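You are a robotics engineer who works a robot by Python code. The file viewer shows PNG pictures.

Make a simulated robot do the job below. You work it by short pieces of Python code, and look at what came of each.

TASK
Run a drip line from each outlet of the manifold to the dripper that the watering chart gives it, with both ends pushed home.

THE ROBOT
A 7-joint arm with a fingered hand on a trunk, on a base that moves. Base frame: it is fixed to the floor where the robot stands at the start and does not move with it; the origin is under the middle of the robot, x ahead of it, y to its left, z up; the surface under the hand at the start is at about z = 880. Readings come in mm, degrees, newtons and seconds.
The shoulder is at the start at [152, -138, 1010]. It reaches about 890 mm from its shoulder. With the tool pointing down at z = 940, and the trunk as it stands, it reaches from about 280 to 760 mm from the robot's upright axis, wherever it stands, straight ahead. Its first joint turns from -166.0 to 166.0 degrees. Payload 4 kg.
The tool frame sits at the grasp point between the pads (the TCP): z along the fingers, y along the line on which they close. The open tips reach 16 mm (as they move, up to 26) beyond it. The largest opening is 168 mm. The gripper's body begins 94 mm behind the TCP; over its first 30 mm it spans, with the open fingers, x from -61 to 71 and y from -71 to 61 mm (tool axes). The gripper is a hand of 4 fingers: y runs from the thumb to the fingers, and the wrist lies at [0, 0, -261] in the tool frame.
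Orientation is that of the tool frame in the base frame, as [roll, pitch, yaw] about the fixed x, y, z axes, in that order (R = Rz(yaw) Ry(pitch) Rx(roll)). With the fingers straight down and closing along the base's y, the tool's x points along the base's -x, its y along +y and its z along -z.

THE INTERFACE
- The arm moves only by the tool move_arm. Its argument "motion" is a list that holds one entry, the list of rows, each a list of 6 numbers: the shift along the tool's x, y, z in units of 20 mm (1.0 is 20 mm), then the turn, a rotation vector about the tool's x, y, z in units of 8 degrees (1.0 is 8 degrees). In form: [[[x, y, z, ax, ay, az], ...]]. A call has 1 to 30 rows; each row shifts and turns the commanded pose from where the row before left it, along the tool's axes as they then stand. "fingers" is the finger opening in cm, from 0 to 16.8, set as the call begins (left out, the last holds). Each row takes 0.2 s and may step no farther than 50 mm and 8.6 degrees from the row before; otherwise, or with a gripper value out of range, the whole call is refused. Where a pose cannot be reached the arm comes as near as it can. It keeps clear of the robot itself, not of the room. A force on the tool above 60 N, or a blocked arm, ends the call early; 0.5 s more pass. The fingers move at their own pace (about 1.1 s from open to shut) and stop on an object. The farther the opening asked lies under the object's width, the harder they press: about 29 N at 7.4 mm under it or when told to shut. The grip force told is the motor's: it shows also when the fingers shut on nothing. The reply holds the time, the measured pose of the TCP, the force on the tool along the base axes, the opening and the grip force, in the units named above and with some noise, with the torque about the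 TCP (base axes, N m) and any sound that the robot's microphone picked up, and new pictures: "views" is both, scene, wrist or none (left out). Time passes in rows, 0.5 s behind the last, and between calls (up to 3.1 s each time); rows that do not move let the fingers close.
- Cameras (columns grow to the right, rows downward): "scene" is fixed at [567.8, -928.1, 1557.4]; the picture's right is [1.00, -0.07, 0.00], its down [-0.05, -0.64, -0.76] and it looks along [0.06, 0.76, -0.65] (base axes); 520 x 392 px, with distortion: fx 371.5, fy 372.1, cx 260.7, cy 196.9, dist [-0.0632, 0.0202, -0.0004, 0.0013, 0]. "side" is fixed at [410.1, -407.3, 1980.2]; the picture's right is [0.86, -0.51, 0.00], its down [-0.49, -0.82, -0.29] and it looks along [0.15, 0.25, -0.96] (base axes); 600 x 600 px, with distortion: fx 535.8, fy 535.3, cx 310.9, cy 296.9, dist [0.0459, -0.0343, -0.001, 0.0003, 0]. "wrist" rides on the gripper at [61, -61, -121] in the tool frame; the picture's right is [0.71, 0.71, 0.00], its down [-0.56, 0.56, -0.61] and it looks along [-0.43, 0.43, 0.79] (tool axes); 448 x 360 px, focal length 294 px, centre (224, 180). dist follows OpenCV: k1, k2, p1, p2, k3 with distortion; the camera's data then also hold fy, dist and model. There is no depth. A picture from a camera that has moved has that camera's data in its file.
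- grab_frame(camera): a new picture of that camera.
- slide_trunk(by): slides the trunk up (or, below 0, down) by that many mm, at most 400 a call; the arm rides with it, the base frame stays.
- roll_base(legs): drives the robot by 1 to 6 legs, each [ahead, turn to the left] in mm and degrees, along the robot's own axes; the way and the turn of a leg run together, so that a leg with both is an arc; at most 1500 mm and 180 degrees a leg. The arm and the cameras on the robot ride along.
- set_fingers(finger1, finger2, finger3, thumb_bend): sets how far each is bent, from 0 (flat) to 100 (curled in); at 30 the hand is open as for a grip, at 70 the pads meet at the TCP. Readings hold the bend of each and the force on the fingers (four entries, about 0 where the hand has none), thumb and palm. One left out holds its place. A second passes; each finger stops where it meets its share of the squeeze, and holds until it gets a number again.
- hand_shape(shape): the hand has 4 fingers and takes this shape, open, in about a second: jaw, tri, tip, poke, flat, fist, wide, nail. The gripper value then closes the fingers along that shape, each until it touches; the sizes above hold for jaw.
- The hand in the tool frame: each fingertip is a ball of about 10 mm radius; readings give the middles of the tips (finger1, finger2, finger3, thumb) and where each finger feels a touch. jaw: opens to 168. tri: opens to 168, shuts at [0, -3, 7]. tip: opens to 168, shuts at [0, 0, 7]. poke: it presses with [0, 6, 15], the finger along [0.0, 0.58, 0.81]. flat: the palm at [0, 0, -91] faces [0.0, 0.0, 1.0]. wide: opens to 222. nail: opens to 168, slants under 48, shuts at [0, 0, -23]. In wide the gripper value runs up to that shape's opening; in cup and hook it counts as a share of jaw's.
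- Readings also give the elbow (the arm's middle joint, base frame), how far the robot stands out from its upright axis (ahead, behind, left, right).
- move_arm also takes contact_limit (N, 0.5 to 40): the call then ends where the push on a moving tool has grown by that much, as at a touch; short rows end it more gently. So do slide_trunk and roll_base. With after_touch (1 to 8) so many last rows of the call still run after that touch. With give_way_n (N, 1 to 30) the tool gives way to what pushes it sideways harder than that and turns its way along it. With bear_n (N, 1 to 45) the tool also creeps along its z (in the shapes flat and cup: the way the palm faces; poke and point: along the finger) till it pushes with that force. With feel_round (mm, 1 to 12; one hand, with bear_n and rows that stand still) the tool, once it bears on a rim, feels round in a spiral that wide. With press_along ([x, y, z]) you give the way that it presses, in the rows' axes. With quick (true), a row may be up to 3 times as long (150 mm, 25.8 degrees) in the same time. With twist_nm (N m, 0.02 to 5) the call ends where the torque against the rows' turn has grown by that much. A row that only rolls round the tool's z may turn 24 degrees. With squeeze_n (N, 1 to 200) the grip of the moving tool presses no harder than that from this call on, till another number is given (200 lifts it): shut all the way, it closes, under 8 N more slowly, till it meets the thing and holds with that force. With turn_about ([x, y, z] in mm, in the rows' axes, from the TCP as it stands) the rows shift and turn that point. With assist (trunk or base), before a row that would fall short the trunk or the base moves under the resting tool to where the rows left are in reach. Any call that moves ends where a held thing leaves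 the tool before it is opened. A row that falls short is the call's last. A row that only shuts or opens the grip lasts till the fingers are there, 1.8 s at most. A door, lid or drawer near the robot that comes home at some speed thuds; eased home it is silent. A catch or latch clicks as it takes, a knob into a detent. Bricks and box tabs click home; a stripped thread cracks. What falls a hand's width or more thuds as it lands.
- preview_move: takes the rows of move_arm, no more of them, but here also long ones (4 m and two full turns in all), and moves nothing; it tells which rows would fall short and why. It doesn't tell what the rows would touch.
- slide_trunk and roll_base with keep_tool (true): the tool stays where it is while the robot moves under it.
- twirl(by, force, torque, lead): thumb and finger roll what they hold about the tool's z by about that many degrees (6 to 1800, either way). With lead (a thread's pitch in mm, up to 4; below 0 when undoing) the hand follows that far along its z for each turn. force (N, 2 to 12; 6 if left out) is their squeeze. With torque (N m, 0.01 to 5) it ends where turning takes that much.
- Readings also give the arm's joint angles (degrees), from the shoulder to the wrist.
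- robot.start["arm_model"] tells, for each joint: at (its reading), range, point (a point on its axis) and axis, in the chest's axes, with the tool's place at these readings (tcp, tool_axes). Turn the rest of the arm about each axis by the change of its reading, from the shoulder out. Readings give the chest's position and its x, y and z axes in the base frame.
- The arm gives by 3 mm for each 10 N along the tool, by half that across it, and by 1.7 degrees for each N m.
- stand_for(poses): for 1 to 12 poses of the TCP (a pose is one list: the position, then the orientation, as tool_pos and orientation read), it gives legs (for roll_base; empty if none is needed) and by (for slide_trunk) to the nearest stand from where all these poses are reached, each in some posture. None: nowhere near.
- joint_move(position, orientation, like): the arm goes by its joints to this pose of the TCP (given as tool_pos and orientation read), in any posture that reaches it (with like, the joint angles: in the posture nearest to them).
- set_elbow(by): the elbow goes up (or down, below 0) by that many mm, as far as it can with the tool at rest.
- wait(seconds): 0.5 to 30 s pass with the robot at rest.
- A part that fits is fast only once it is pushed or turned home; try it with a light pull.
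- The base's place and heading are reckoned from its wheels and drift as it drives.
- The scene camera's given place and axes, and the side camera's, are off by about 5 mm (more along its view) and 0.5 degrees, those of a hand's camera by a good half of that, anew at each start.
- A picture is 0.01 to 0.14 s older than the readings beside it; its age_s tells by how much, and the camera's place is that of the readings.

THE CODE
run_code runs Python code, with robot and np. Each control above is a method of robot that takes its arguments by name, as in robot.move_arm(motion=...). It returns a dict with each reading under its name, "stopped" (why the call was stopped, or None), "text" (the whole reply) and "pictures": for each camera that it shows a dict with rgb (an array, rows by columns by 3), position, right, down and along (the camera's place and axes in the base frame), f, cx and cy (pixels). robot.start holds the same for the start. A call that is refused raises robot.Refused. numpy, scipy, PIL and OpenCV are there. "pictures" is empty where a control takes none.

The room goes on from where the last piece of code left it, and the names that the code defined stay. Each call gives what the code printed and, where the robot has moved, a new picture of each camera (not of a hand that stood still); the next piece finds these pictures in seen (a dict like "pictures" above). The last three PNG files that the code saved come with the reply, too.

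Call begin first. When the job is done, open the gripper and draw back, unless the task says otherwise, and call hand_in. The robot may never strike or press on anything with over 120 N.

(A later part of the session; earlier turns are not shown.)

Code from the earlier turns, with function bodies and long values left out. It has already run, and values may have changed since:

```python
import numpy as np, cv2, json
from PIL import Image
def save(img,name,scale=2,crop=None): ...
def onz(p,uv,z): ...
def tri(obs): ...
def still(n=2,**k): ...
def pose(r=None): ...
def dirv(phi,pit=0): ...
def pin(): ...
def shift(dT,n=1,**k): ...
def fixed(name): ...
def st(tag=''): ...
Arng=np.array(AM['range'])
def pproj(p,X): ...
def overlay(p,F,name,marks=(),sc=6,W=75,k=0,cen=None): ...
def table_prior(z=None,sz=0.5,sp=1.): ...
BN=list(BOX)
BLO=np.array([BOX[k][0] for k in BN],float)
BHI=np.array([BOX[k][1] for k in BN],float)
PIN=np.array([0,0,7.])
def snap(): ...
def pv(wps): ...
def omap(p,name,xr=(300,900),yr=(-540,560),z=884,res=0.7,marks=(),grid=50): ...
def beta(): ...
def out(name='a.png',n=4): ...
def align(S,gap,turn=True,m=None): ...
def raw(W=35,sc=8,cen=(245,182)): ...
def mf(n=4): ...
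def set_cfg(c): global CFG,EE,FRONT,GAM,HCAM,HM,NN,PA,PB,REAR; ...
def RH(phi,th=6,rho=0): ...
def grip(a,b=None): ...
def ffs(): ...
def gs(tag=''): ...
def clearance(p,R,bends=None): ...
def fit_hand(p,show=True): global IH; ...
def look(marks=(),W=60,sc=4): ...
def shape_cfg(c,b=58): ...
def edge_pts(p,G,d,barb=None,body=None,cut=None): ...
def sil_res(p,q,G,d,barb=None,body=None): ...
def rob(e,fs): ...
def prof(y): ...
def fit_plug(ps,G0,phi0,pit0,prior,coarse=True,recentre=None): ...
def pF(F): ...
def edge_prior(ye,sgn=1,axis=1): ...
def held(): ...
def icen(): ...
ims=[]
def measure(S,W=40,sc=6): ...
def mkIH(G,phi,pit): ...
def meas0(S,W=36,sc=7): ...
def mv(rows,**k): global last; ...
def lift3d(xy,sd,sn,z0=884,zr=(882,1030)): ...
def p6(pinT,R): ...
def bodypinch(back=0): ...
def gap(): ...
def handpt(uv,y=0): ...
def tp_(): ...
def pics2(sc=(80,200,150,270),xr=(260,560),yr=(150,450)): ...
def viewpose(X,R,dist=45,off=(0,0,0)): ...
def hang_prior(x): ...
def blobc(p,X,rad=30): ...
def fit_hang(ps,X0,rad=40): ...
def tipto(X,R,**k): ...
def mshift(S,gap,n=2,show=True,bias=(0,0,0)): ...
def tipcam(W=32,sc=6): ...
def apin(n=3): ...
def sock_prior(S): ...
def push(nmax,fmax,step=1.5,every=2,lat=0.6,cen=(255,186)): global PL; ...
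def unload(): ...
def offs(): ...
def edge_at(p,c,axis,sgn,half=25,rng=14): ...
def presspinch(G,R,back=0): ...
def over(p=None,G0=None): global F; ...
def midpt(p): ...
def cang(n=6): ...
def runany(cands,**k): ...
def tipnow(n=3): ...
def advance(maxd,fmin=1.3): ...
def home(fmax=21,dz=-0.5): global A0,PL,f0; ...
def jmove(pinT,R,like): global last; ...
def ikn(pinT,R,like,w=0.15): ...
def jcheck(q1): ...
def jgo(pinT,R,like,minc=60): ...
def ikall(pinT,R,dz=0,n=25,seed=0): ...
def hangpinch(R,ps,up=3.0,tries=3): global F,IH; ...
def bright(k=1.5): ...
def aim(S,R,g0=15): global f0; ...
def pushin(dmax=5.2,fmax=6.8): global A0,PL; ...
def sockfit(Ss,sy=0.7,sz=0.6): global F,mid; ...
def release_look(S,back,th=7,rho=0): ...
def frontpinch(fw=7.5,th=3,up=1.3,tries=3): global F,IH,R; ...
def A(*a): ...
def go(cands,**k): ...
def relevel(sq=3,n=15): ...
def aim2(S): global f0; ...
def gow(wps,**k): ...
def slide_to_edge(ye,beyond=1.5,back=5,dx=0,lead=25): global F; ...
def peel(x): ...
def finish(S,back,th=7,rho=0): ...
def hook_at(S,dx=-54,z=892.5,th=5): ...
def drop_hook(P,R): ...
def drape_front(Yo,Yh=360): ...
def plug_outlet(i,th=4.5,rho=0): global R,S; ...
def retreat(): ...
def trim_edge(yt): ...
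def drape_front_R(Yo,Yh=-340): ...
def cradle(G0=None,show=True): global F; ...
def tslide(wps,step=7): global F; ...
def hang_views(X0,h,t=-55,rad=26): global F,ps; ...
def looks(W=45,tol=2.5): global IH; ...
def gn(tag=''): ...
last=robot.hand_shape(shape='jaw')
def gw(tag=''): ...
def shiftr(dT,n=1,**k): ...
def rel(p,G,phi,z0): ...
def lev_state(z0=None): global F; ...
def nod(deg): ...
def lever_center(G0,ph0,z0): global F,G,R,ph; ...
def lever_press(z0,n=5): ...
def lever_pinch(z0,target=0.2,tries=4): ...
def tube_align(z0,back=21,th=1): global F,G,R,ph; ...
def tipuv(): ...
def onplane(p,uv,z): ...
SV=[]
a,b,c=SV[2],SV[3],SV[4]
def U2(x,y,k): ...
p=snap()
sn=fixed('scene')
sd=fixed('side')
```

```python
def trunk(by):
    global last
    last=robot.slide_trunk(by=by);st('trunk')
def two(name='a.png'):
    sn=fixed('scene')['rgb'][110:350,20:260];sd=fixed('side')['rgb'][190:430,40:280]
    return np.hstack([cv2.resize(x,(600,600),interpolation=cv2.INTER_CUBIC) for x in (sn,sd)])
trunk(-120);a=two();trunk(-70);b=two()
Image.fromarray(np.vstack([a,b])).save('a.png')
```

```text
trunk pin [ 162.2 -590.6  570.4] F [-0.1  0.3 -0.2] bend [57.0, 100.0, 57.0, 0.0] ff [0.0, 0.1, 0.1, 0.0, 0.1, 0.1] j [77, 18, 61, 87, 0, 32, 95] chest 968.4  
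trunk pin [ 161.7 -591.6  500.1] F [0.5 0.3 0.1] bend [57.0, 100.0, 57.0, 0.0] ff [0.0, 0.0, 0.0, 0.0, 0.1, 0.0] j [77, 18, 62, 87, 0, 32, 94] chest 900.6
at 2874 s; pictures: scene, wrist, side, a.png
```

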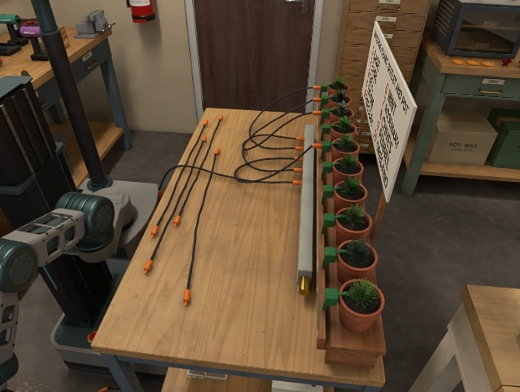

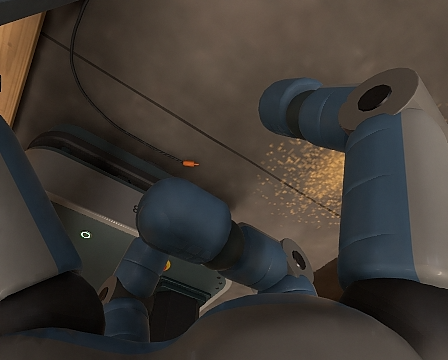

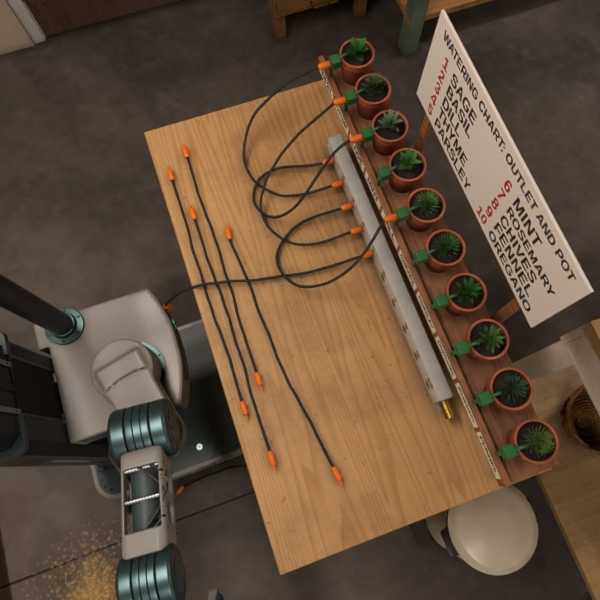

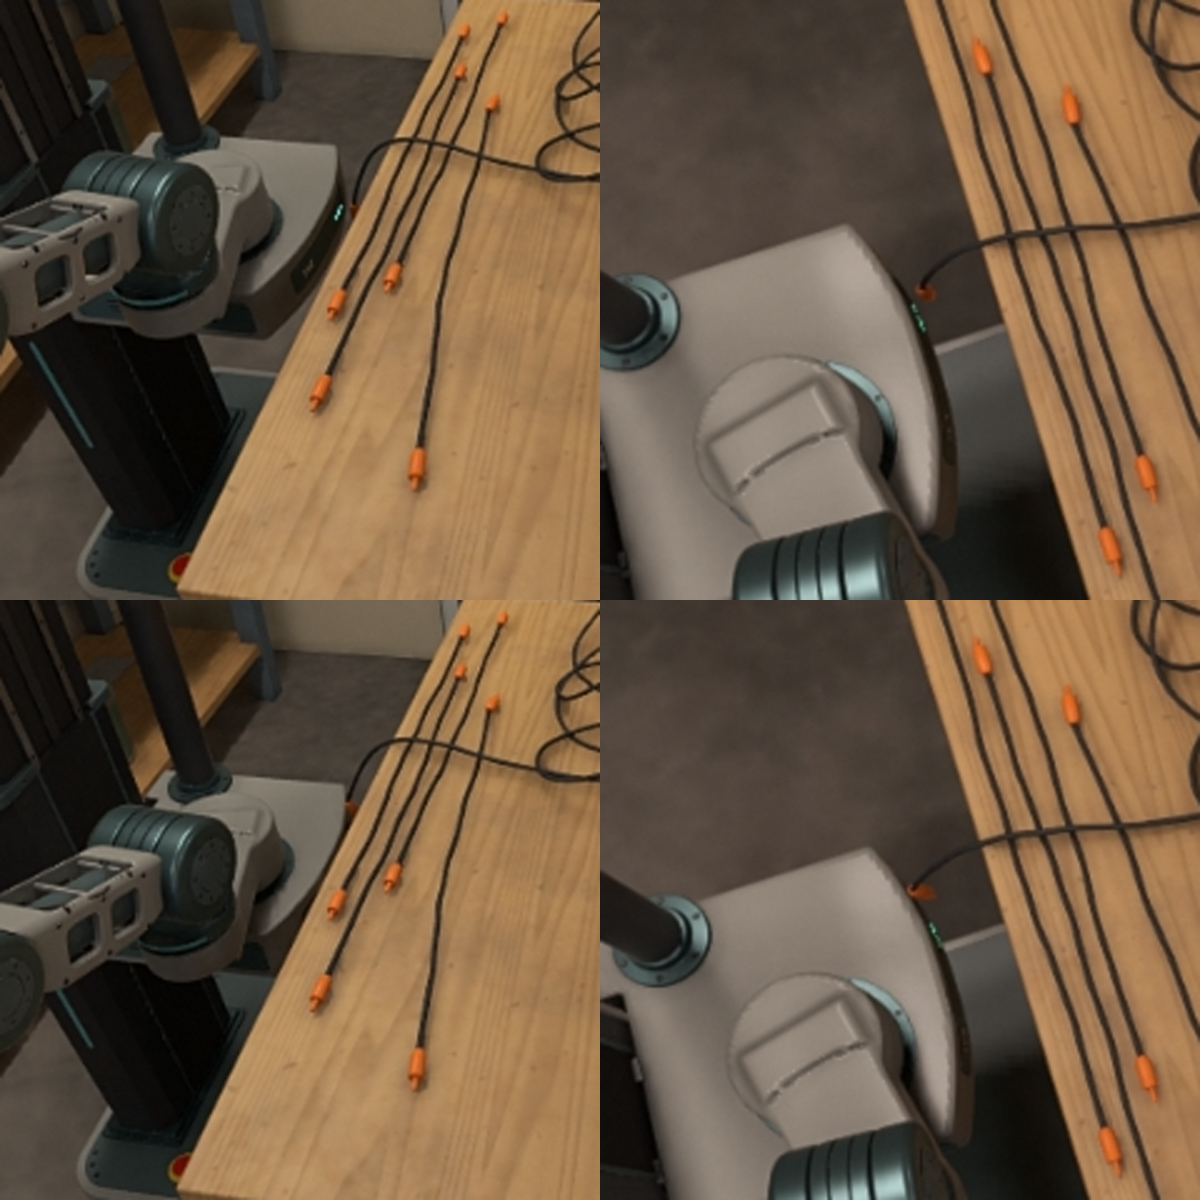

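```python
trunk(-160);trunk(-165)
go([(A(200,-570,170),RH(170,-20))],step=15,contact_limit=3);st()
p=snap();save(p['rgb'],'a.png',2)
print(pproj(p,A(350,-510,7)))
```

```text
trunk pin [ 161.1 -590.5  340.6] F [-0.6 -0.   0.1] bend [57.0, 100.0, 57.0, 0.0] ff [0.0, 0.0, 0.1, 0.0, 0.0, 0.0] j [77, 18, 61, 87, 0, 32, 95] chest 738.8  
trunk pin [ 161.4 -590.7  175.3] F [ 0.3  0.2 -0.1] bend [57.0, 100.0, 57.0, 0.0] ff [0.0, 0.0, 0.1, 0.1, 0.0, 0.0] j [77, 19, 61, 87, 0, 32, 94] chest 572.6  
 pin [ 200.  -571.4  171.5] F [-0.3 -0.2  0.2] bend [57.0, 100.0, 57.0, 0.0] ff [0.0, 0.1, 0.0, 0.0, 0.0, 0.1] j [81, 25, 62, 93, -22, 25, 94] chest 572.7  
[118.7  62.6]
at 2883 s; pictures: scene, wrist, side, a.png
```

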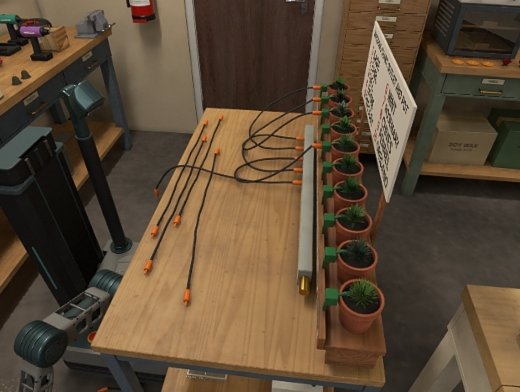

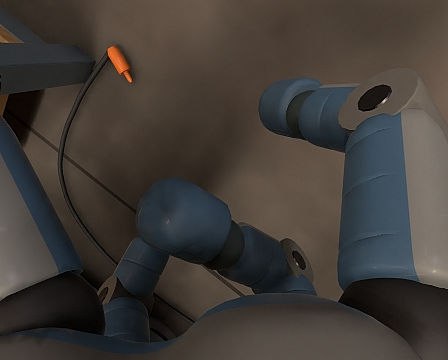

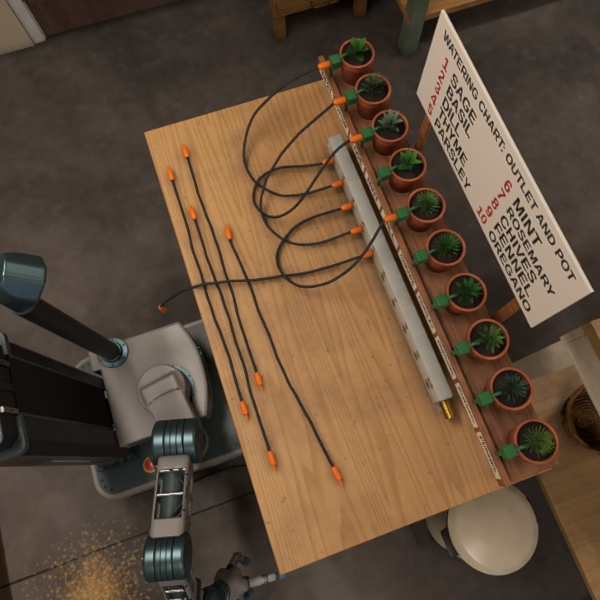

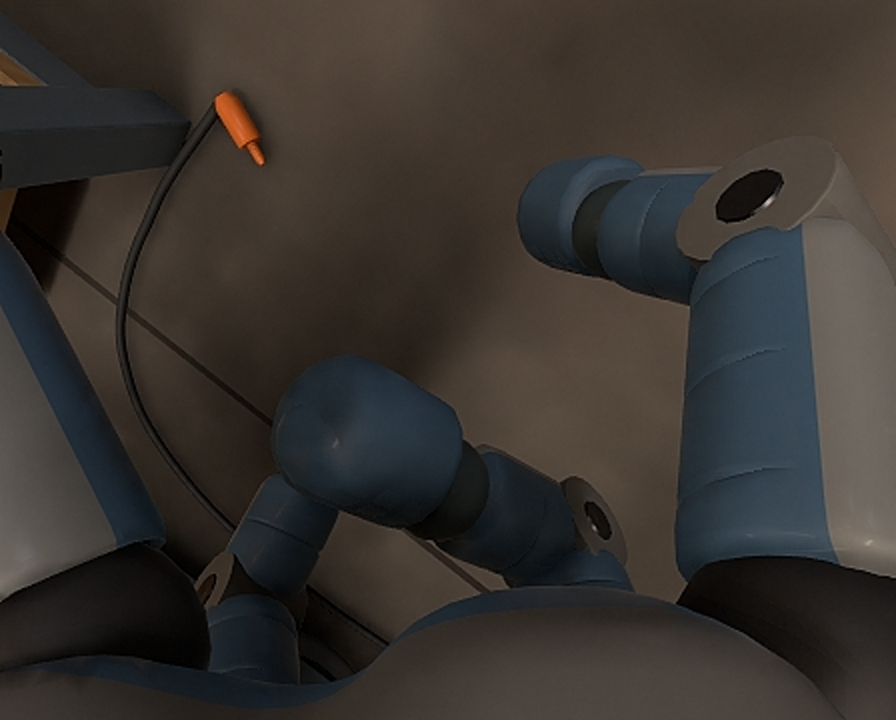

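```python
BN+= ['legFR','shelf','apron']
BLO=np.vstack([BLO,[374,-488,0],[372,-480,90],[366,-492,740]]);BHI=np.vstack([BHI,[410,-452,840],[900,490,165],[920,505,840]])
F=fit_plug(p,A(350,-510,7),165,0,table_prior(z=7,sz=1,sp=2));pF(F);ims.clear();ims.append(overlay(p,F,None,sc=4,W=60))
print('leg foot',onz(p,(95,62),0),onz(p,(85,82),0))
G=F['G'].copy();R=RH(F['phi'],-22)
w=[(G+[-45,-20,80],R),(G+[-14,0,45],R)];print(pv(w))
go(w,step=12,contact_limit=3);st();p2=snap()
F=fit_plug([p,p2],F['G'],F['phi'],0,table_prior(z=7,sz=3,sp=2),recentre=False);pF(F);ims.append(overlay(p2,F,None,sc=4,W=60,k=1))
F=fit_plug(p2,F['G'],F['phi'],0,table_prior(z=7,sz=3,sp=2),recentre=False);pF(F);ims.append(overlay(p2,F,None,sc=4,W=60))
out();save(p2['rgb'],'b.png',2)
```

```text
G [ 354.8 -511.8    6.8] phi 157.8 pit -0.1 rms 0.38 n 87
leg foot [ 377.8 -489.6    0. ] [ 379.1 -461.4    0. ]
('every row is in reach', (16.4, 'f3', 'shelf'))
 pin [ 340.4 -511.6   49.7] F [-0.   0.6  0.6] bend [57.0, 100.0, 57.0, 0.0] ff [0.0, 0.1, 0.0, 0.0, 0.1, 0.1] j [66, 26, 82, 94, -20, -4, 110] chest 572.7  
G [ 354.  -510.     3.1] phi 156.4 pit -0.3 rms 0.29 n 216
G [ 354.1 -509.7    2.1] phi 156.4 pit -0.3 rms 0.17 n 131
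at 2893 s; pictures: scene, wrist, side, a.png, b.png
```

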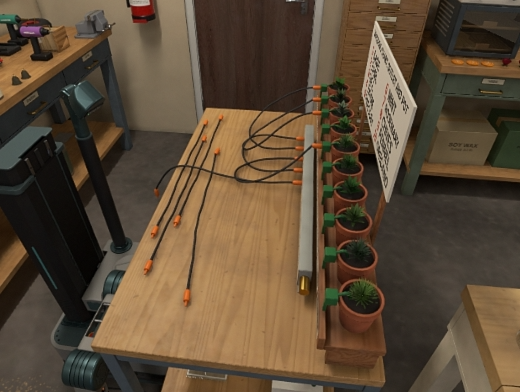

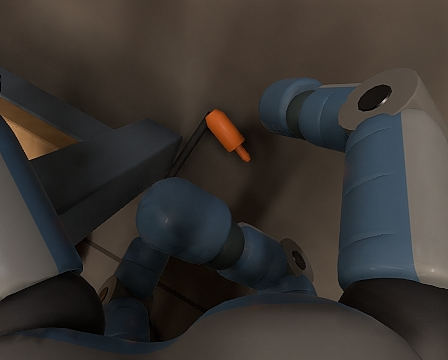

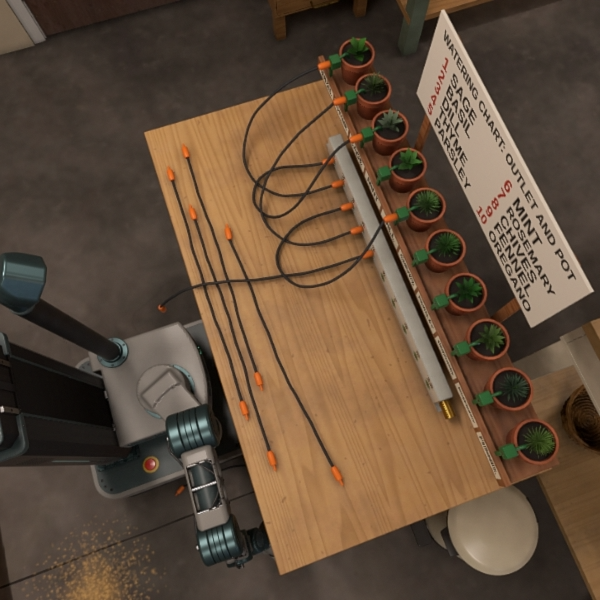

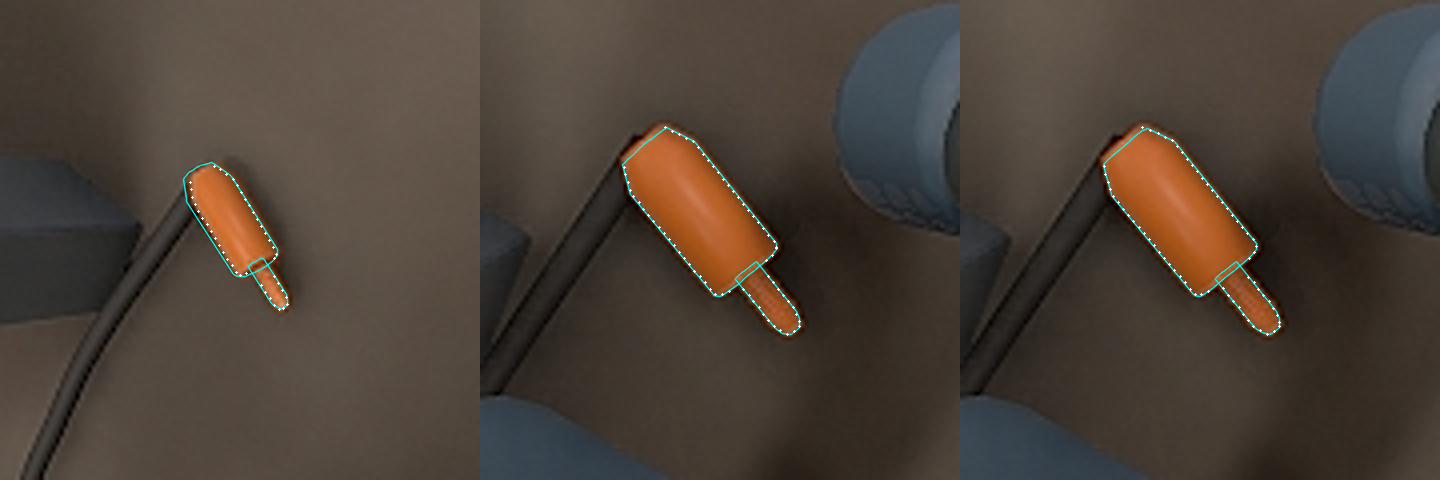

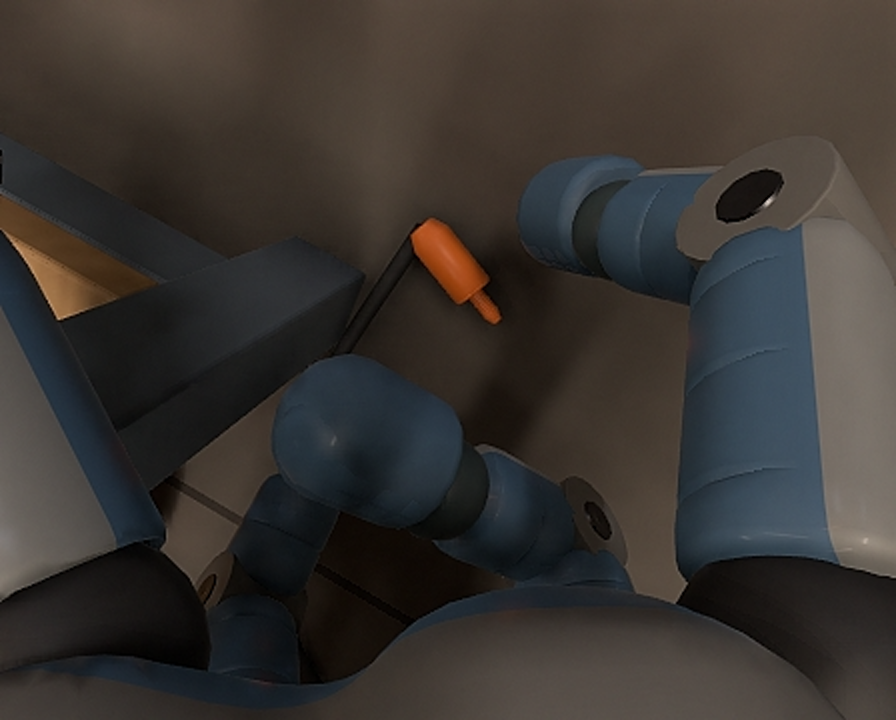

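```python
G=F['G'].copy();ph=F['phi'];R=RH(ph+3,-25);grip(64)
g=G+dirv(ph)*4
w=[(np.r_[g[:2],25],R)];print(pv(w));go(w,step=8,contact_limit=2)
p=snap();F=fit_plug(p,G,ph,0,table_prior(z=4,sz=3,sp=2),recentre=False);pF(F);ims.append(overlay(p,F,None,sc=4,W=60));print(rel(p,F['G'],F['phi'],0).round(1))
grip(66)
r=rel(p,F['G'],F['phi'],0);m=(r[0]+r[2])/2
shift(dirv(ph)*(4-m[0])-dirv(ph+90)*m[1]+[0,0,-8],n=4,contact_limit=1.5);gw()
shift([0,0,-12],n=12,contact_limit=1.5);gw('down');p=snap();F=fit_plug(p,F['G'],ph,0,table_prior(z=4,sz=3,sp=2),recentre=False);pF(F);ims.append(overlay(p,F,None,sc=4,W=60));print(rel(p,F['G'],F['phi'],0).round(1));out(n=2)
```

```text
('every row is in reach', (8.7, 'f3', 'legFR'))
G [ 352.9 -511.1    4.7] phi 156.2 pit -0.2 rms 0.15 n 105
[[   1.3   19.3   25. ]
 [   5.6   -2.6   88.9]
 [   3.   -24.8   24.4]
 [-102.    -8.9   97.8]]
 F [-0.1 -0.3 -0.3] b [66.0, 66.0] ff [0.1, 0.1] tip z [15.9 16. ] gap 36.5 touch []
down F [-0.7 -0.9  0. ] b [66.0, 66.0] ff [0.2, 0.2] tip z [12.2 12.2] gap 36.5 touch [[5.8, 18.0, -18.4]]
G [ 353.9 -511.4    4.8] phi 155.9 pit -0.6 rms 0.14 n 141
[[  4.1  19.4  12. ]
 [  8.    1.   76.3]
 [  5.9 -17.   12. ]
 [-99.6  -5.9  85.2]]
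at 2903 s; pictures: scene, wrist, side, a.png
```

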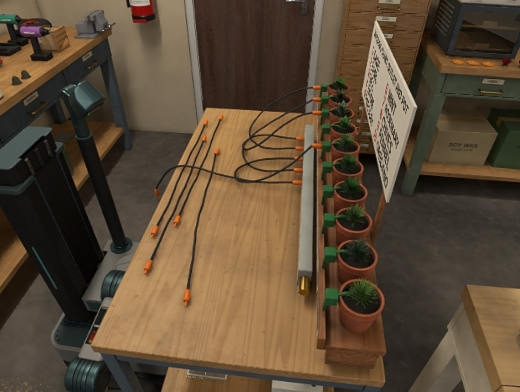

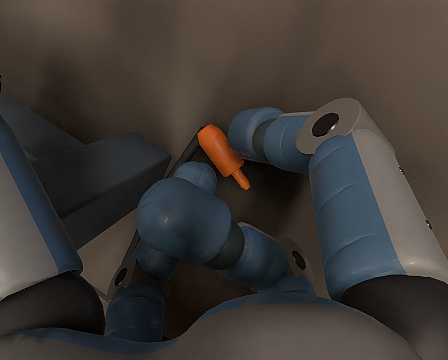

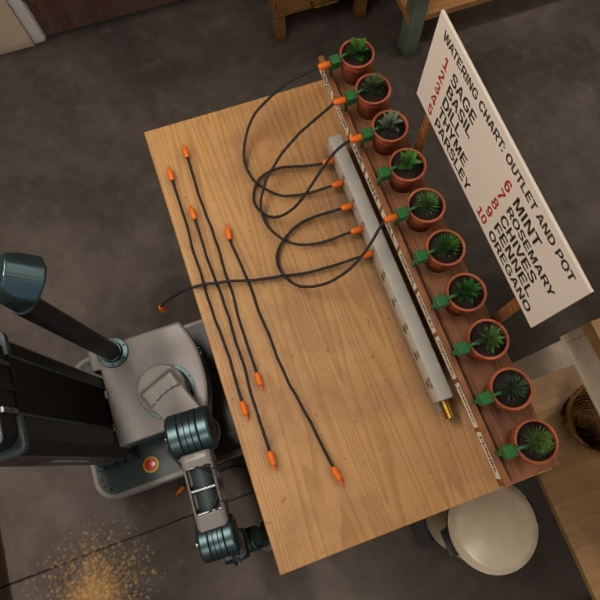

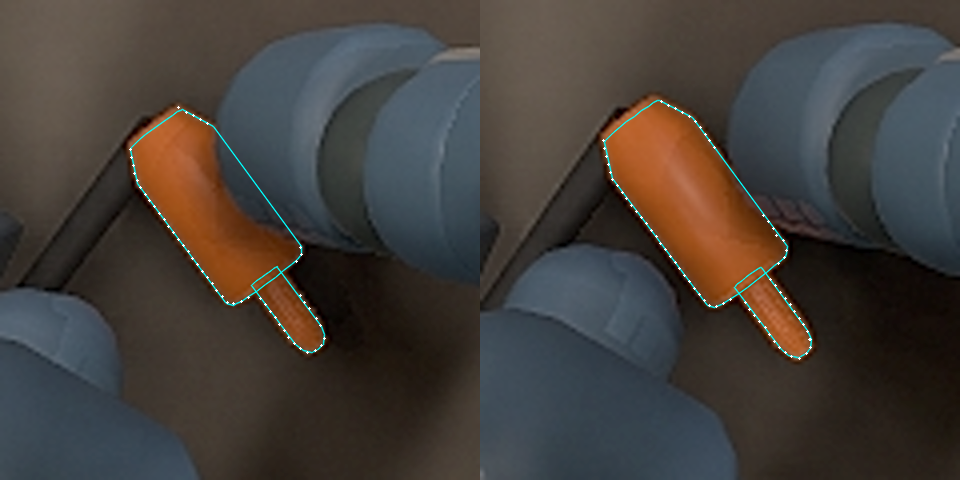

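```python
shift([0,0,0.4],squeeze_n=16)
grip(67);grip(69);gw('pinched')
dn=(pose()[1].T@A(0,0,-1)).tolist()
still(2,bear_n=1.5,press_along=dn);gw('held')
def fover(G0,z=5.5):
    global F
    p=snap();F=fit_plug(p,G0,F['phi'],F['pit'],table_prior(z=z,sz=2,sp=8),recentre=False);pF(F);ims.append(overlay(p,F,None,sc=4,W=60))
    r=rel(p,F['G'],F['phi'],0);print('   tips rel',r[[0,2]].round(1).tolist());return p,r
fover(F['G']);a=pin();shift([-24,-6,0],n=6);gw('slid');fover(F['G']+(pin()-a)*[1,1,0]);out(n=2)
```

```text
pinched F [-0.1  0.4  1.4] b [68.0, 68.0] ff [3.0, 3.7] tip z [12.2 11.8] gap 25.4 touch [[0.5, 7.4, -10.6], [1.9, -5.8, -10.8]]
held F [0.4 1.  1.7] b [68.0, 68.0] ff [2.7, 3.8] tip z [12.2 13.5] gap 24.4 touch [[1.0, 7.1, -11.2], [1.6, -6.1, -11.6]]
G [ 354.1 -510.7    5.2] phi 156.5 pit -0.7 rms 0.17 n 86
   tips rel [[4.3, 12.6, 11.7], [6.5, -11.8, 13.0]]
slid F [0.4 0.1 0.4] b [68.0, 69.0] ff [2.6, 3.2] tip z [14.6 14.9] gap 26.8 touch [[1.3, 7.2, -11.5], [1.7, -5.3, -11.6]]
G [ 330.3 -520.     5.4] phi 161.3 pit 7.3 rms 0.17 n 87
   tips rel [[6.3, 14.1, 13.0], [6.0, -12.7, 13.3]]
at 2913 s; pictures: scene, wrist, side, a.png
```

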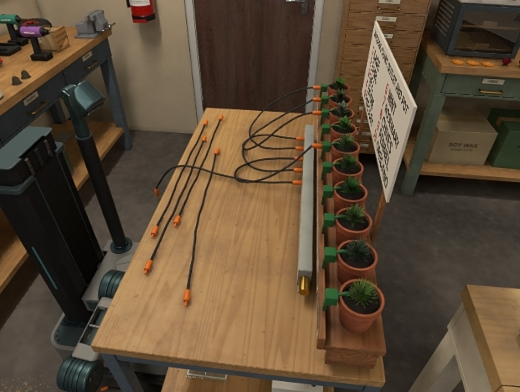

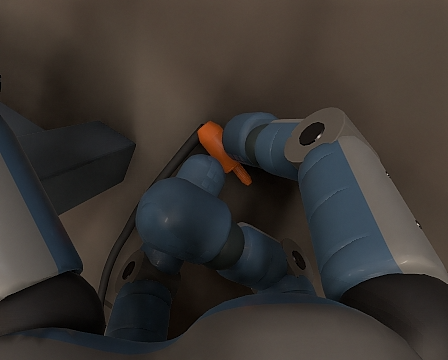

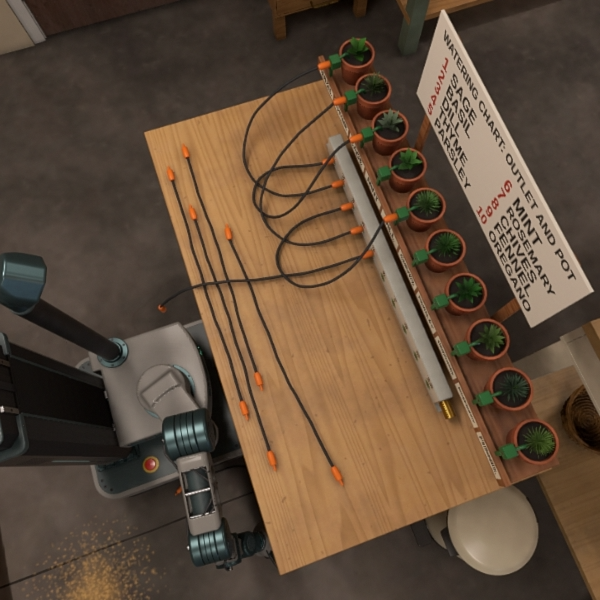

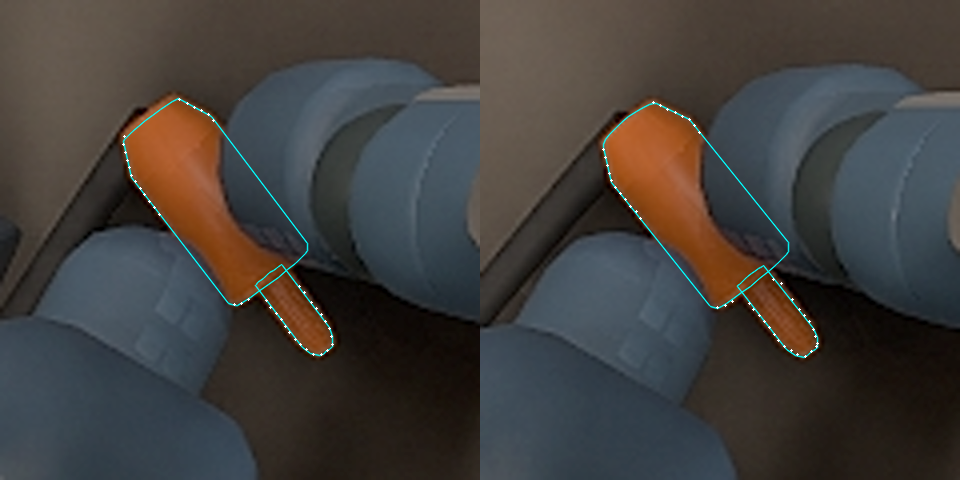

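```python
def fslide(d,n=None):
    a=pin();tp,Rr=pose();zt=(tp+np.array(last['fingertips'])@Rr.T)[[PA,PB],2].mean()
    shiftr([d[0],d[1],np.clip(12.6-zt,-1,1)],n=n or int(np.hypot(*d)/5)+2);still(2);gw('slid');p,r=fover(F['G']+(pin()-a)*[1,1,0])
    if F['rms']>0.6 or abs(r[[0,2],0].mean())>11 or min(ffs())<1.5: raise RuntimeError('lost the plug?')
    return p
ims.clear()
try:
    for d in ((-35,-20),(-45,-35),(-45,-35)): p=fslide(d)
finally:
    out(n=3);st()
```

```text
STOPPED: stopped in row 10: the held thing left the tool; the commanded pose is now the measured on
STOPPED: stopped in row 2: the held thing left the tool; the commanded pose is now the measured one
slid F [-0.   0.6  0.5] b [68.0, 68.0] ff [0.2, 0.3] tip z [13.9 15.2] gap 27.1 touch []
G [ 298.  -534.8    5.5] phi 162.0 pit 4.8 rms 0.16 n 90
   tips rel [[9.3, 14.6, 14.4], [8.4, -12.5, 15.8]]
 pin [ 290.  -535.9   13.3] F [ 0.  -0.1  0.2] bend [69.0, 100.0, 68.0, 0.0] ff [0.3, 0.1, 0.3, 0.0, 0.0, 0.0] j [74, 26, 92, 80, -25, 3, 103] chest 572.7  
Traceback (most recent call last):
  File "code281", line 8, in <module>
    for d in ((-35,-20),(-45,-35),(-45,-35)): p=fslide(d)
                                                ~~~~~~^^^
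  File "code281", line 4, in fslide
    if F['rms']>0.6 or abs(r[[0,2],0].mean())>11 or min(ffs())<1.5: raise RuntimeError('lost the plug?')
                                                                    ^^^^^^^^^^^^^^^^^^^^^^^^^^^^^^^^^^^^
RuntimeError: lost the plug?
at 2919 s; pictures: scene, wrist, side, a.png
```

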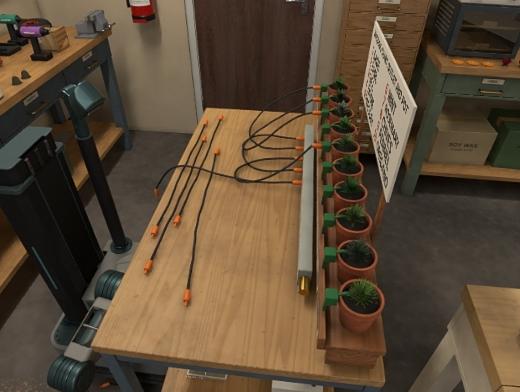

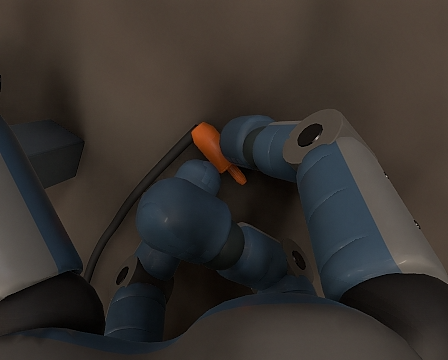

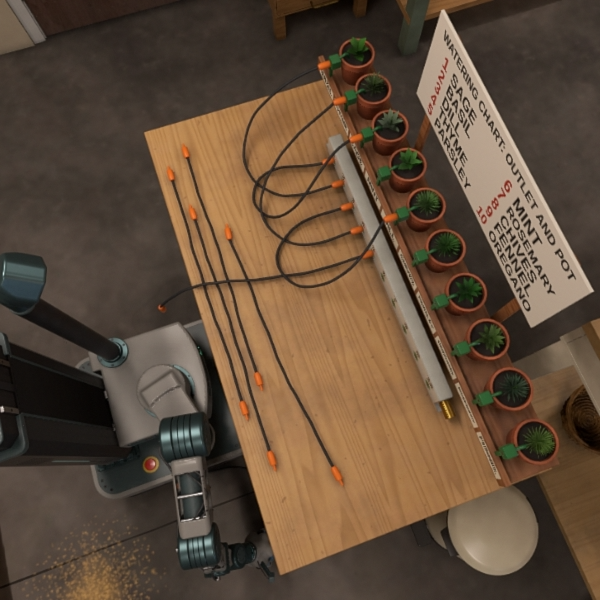

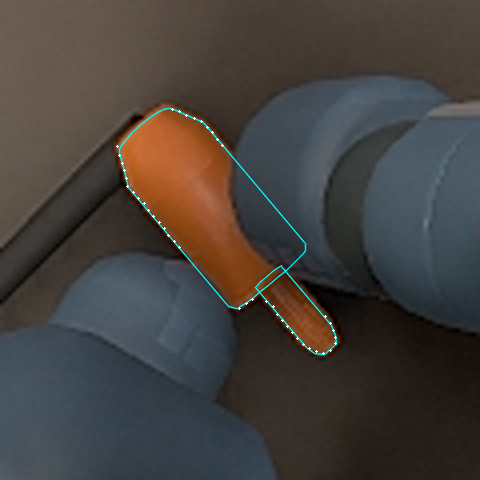

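```python
def fpinch(fw=1):
    grip(65);shift([0,0,3]);p,r=fover(F['G']);m=(r[0]+r[2])/2;ph=F['phi']
    shift(dirv(ph)*(fw-m[0])-dirv(ph+90)*m[1],n=3);grip(66);shift([0,0,-10],n=10,contact_limit=1.8);gw('down')
    still(1,squeeze_n=16);grip(67);grip(70);gw('pinched')
def fslide(d):
    a=pin();f=mf(2)
    shiftr([d[0],d[1],np.clip((f[2]-2.5)*0.3,-0.8,0.8)],n=int(np.hypot(*d)/5)+2);still(2);gw('slid');p,r=fover(F['G']+(pin()-a)*[1,1,0])
    return not(F['rms']>0.6 or abs(r[[0,2],0].mean())>10 or min(ffs())<1.5)
ims.clear();fpinch()
for d in ((-25,-15),(-30,-20),(-35,-25)):
    if not fslide(d): fpinch()
out(n=3);st()
```

```text
G [ 299.9 -534.5    4.7] phi 160.3 pit 2.6 rms 0.18 n 157
   tips rel [[10.1, 22.9, 16.3], [10.0, -16.7, 17.6]]
down F [-0.5 -0.6  0.4] b [66.0, 66.0] ff [0.8, 0.0] tip z [11.8 12.9] gap 36.2 touch [[4.9, 18.7, -18.0]]
pinched F [-0.4  1.1  3.5] b [68.0, 67.0] ff [6.1, 6.6] tip z [12.9 11.5] gap 25.0 touch [[1.1, 4.6, -11.4], [2.0, -8.3, -13.0]]
slid F [2.2 2.  4.3] b [68.0, 68.0] ff [4.4, 7.7] tip z [12.7 13.3] gap 24.1 touch [[0.8, 5.9, -11.3], [2.2, -6.3, -10.7]]
G [ 279.6 -550.9    6.1] phi 155.6 pit -0.7 rms 0.17 n 63
   tips rel [[1.0, 12.8, 13.3], [3.4, -11.7, 13.0]]
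slid F [2.  0.7 3.5] b [69.0, 68.0] ff [4.3, 6.2] tip z [14.3 13. ] gap 24.2 touch [[1.2, 4.2, -10.4], [1.7, -6.1, -11.4]]
G [ 248.1 -570.8    5.7] phi 155.2 pit -1.3 rms 0.21 n 73
   tips rel [[2.0, 12.4, 13.9], [3.7, -11.7, 12.7]]
slid F [2.5 1.1 5.7] b [69.0, 69.0] ff [2.7, 7.2] tip z [14.9 16.8] gap 22.4 touch [[0.8, 3.4, -10.1], [2.5, -6.2, -11.0]]
G [ 215.3 -595.6    5.5] phi 156.9 pit -1.2 rms 0.25 n 72
   tips rel [[3.1, 11.3, 14.2], [4.2, -10.9, 16.1]]
 pin [ 210.6 -595.7   16.2] F [2.6 1.1 5.9] bend [69.0, 100.0, 69.0, 0.0] ff [2.7, 0.0, 7.1, 0.0, 0.1, 0.0] j [83, 24, 99, 58, -27, 20, 104] chest 572.7
at 2945 s; pictures: scene, wrist, side, a.png
```

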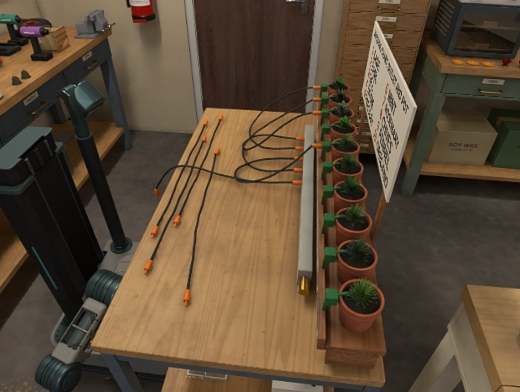

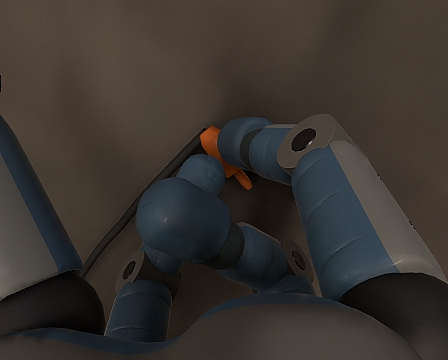

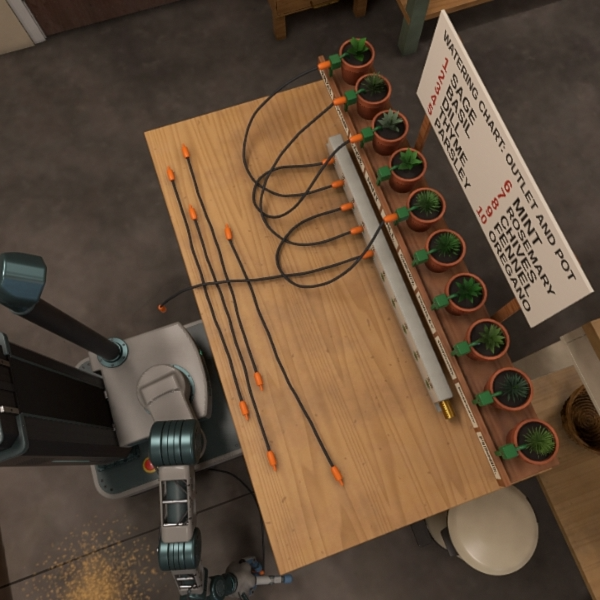

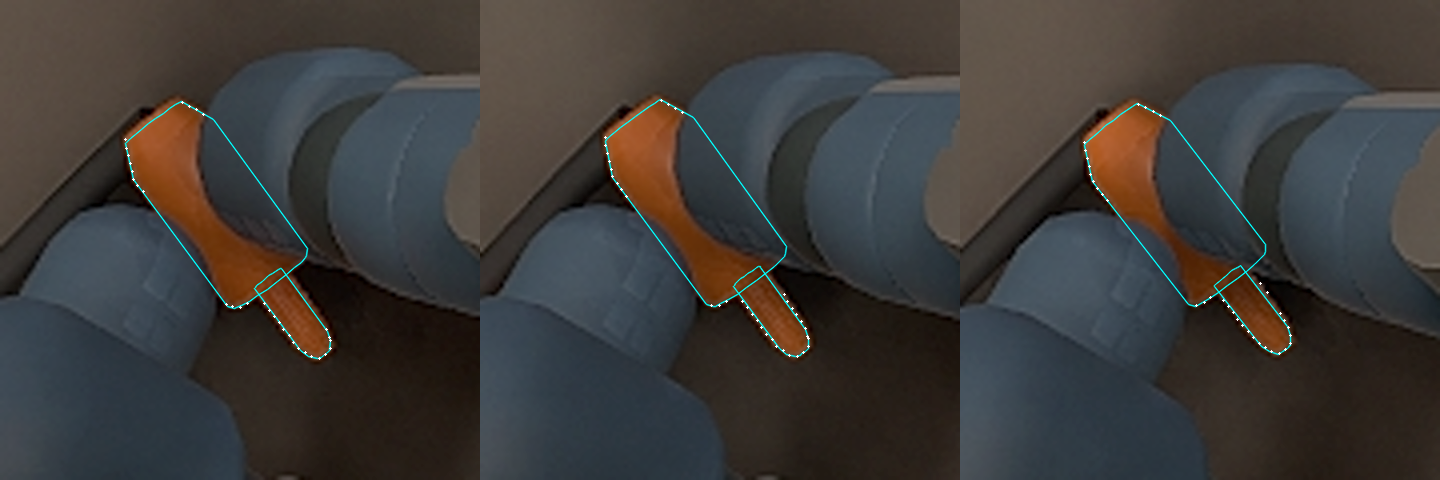

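```python
grip(64);shift([0,0,20],n=4);grip(58)
go([(A(230,-580,70),RH(200,-8)),(A(235,-575,70),RH(250,0))],step=15,astep=6,contact_limit=3);st()
p=snap();save(p['rgb'],'a.png',2)
F=fit_plug(p,F['G'],F['phi'],0,table_prior(z=5.5,sz=1.5,sp=2),recentre=False);pF(F)
q=dict(p);q['rgb']=np.clip(p['rgb']*2.0,0,255).astype(np.uint8)
omap(q,'b.png',xr=(150,400),yr=(-680,-400),z=2,res=0.35,grid=25)
```

```text
pin [ 235.8 -574.1   70.2] F [-0.1 -0.2  0.3] bend [57.0, 100.0, 57.0, 0.0] ff [0.0, 0.0, 0.0, 0.0, 0.0, 0.1] j [77, 9, 80, 76, 0, 24, 24] chest 572.7  
G [ 214. -598.    4.] phi 159.9 pit -0.5 rms 0.31 n 106
at 2956 s; pictures: scene, wrist, side, a.png, b.png
```

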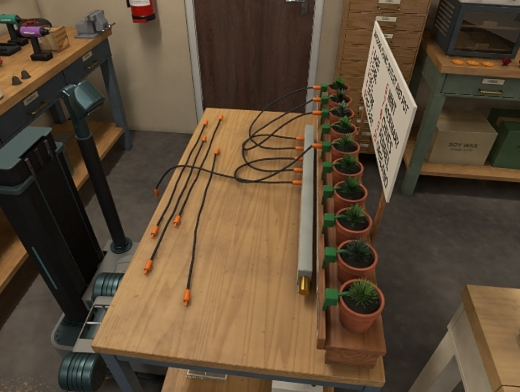

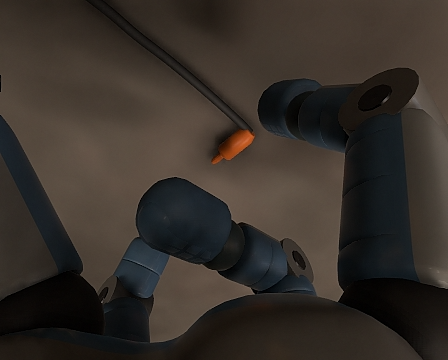

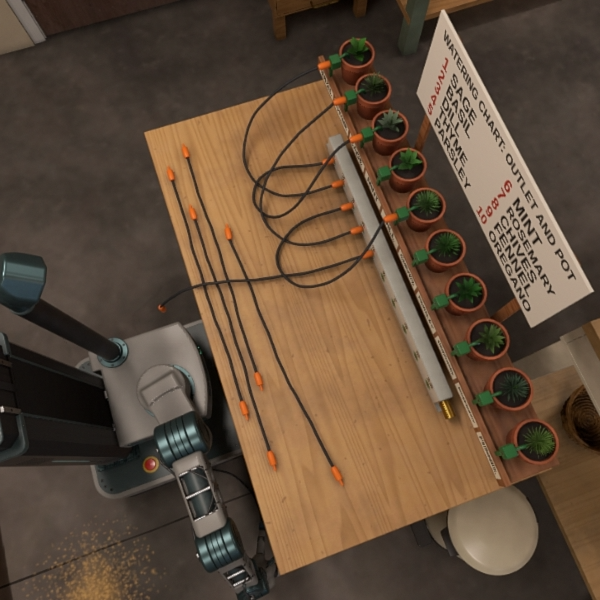

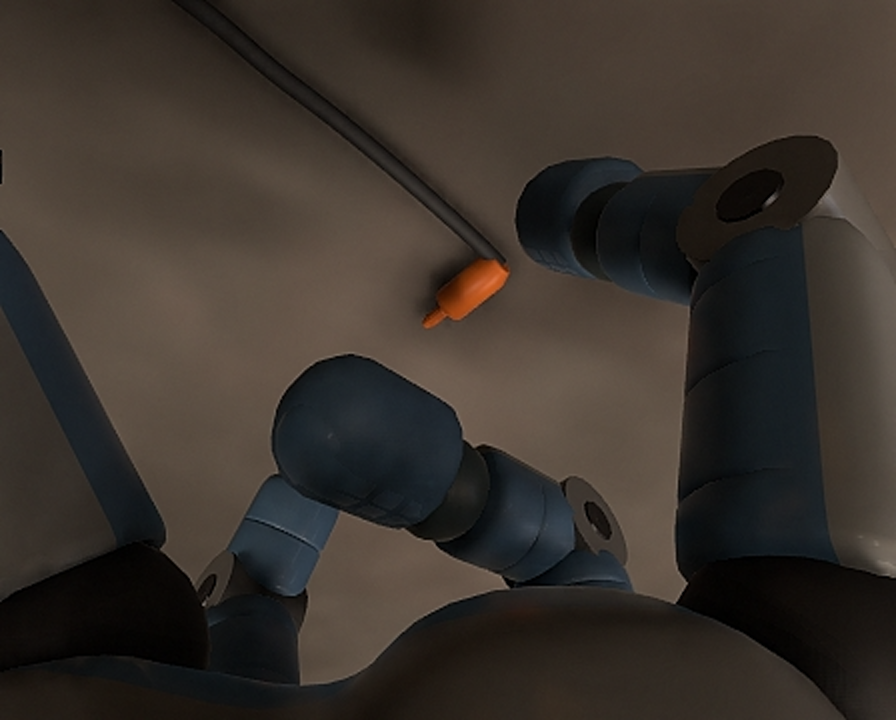

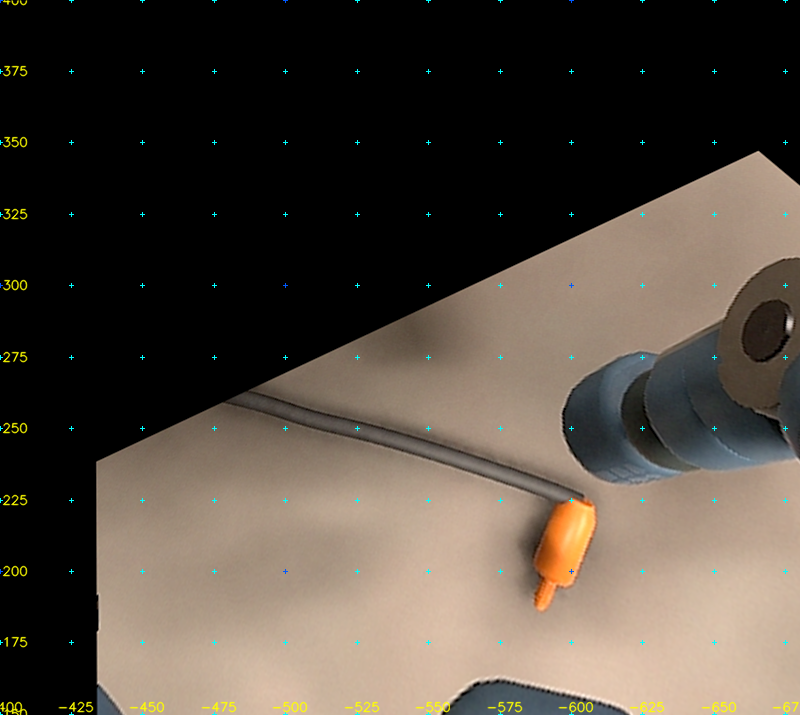

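```python
R=RH(252,1);grip(64)
go([(A(231.5,-583,26),R)],step=8,contact_limit=2);p=snap()
q=dict(p);q['rgb']=np.clip(p['rgb']*2.0,0,255).astype(np.uint8)
F=fit_plug(p,F['G'],F['phi'],0,table_prior(z=5.5,sz=1.5,sp=2),recentre=False);pF(F)
m=midpt(p);print('mid',m,'rear',F['G']-F['d']*14)
omap(q,'b.png',xr=(180,280),yr=(-640,-520),z=4.5,res=0.15,grid=10,marks=[m])
```

```text
G [ 214.6 -597.3    4.9] phi 158.5 pit 0.1 rms 0.17 n 63
mid [ 229.6 -583.1   25.3] rear [ 227.6 -602.5    4.8]
at 2961 s; pictures: scene, wrist, side, b.png
```

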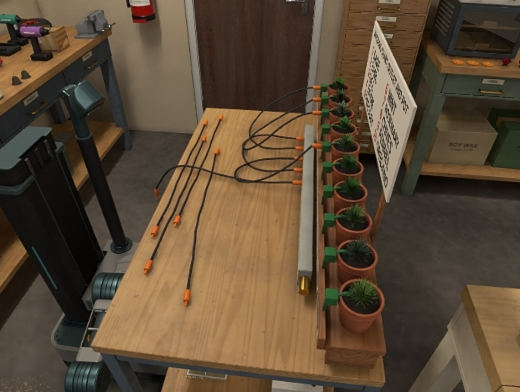

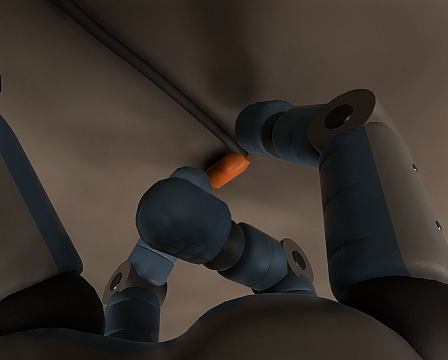

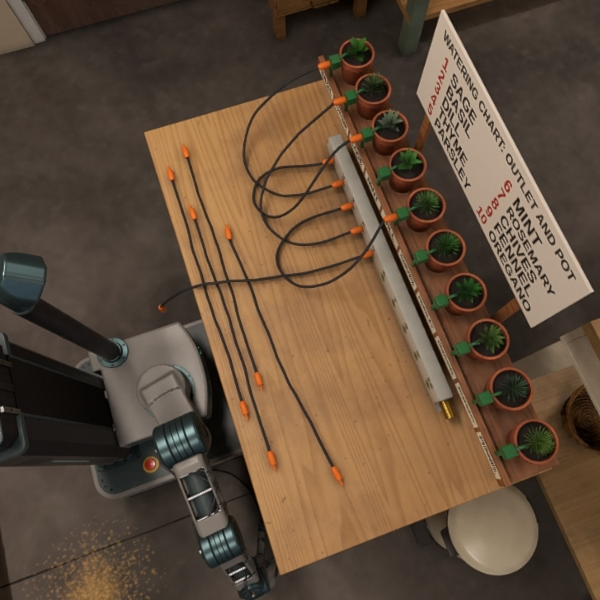

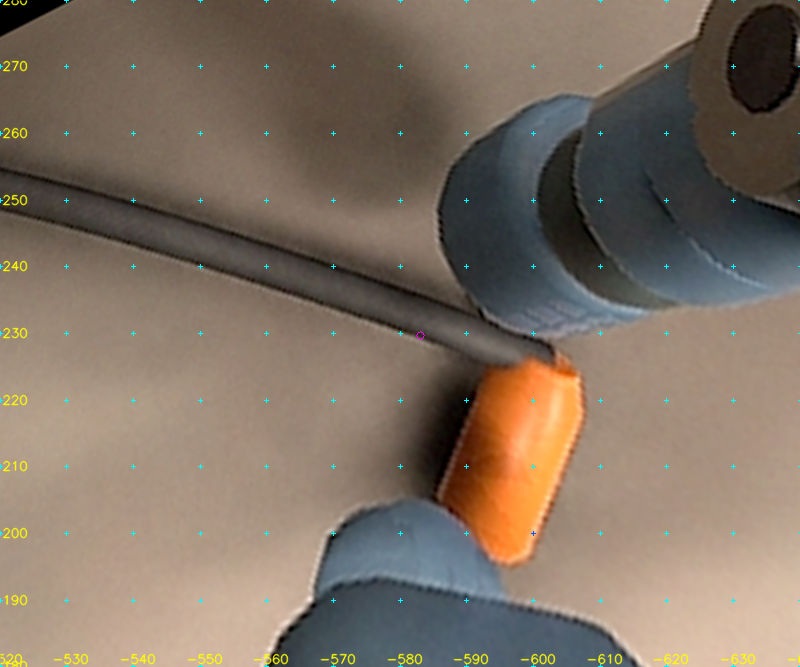

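```python
shift(A(232.5,-582.5,16)-m,n=3);grip(67);shift([0,0,-8],n=10,contact_limit=1.2);gw('down')
still(1,squeeze_n=200);grip(69);grip(72);grip(100);gw('shut');ims.clear();raw(70,4,(235,165))
shiftr([0,0,12],n=4);gw('up');raw(70,4,(235,165));shiftr([0,0,30],n=6);gw('up');raw(70,4,(235,165));out(n=3)
```

```text
down F [ 0.4 -0.6  1.4] b [67.0, 67.0] ff [0.0, 0.6] tip z [10.  10.3] gap 32.2 touch [[-6.1, -16.0, -18.4]]
shut F [ 0.2 -0.3 -0.1] b [70.0, 71.0] ff [0.1, 0.0] tip z [10.1 12.4] gap 19.2 touch []
up F [-0.5  1.  -0.3] b [70.0, 71.0] ff [0.0, 0.0] tip z [22.6 24.9] gap 19.2 touch []
up F [-0.3 -0.4  0.4] b [70.0, 71.0] ff [0.0, 0.1] tip z [52.2 54.4] gap 17.8 touch []
at 2975 s; pictures: scene, wrist, side, a.png
```

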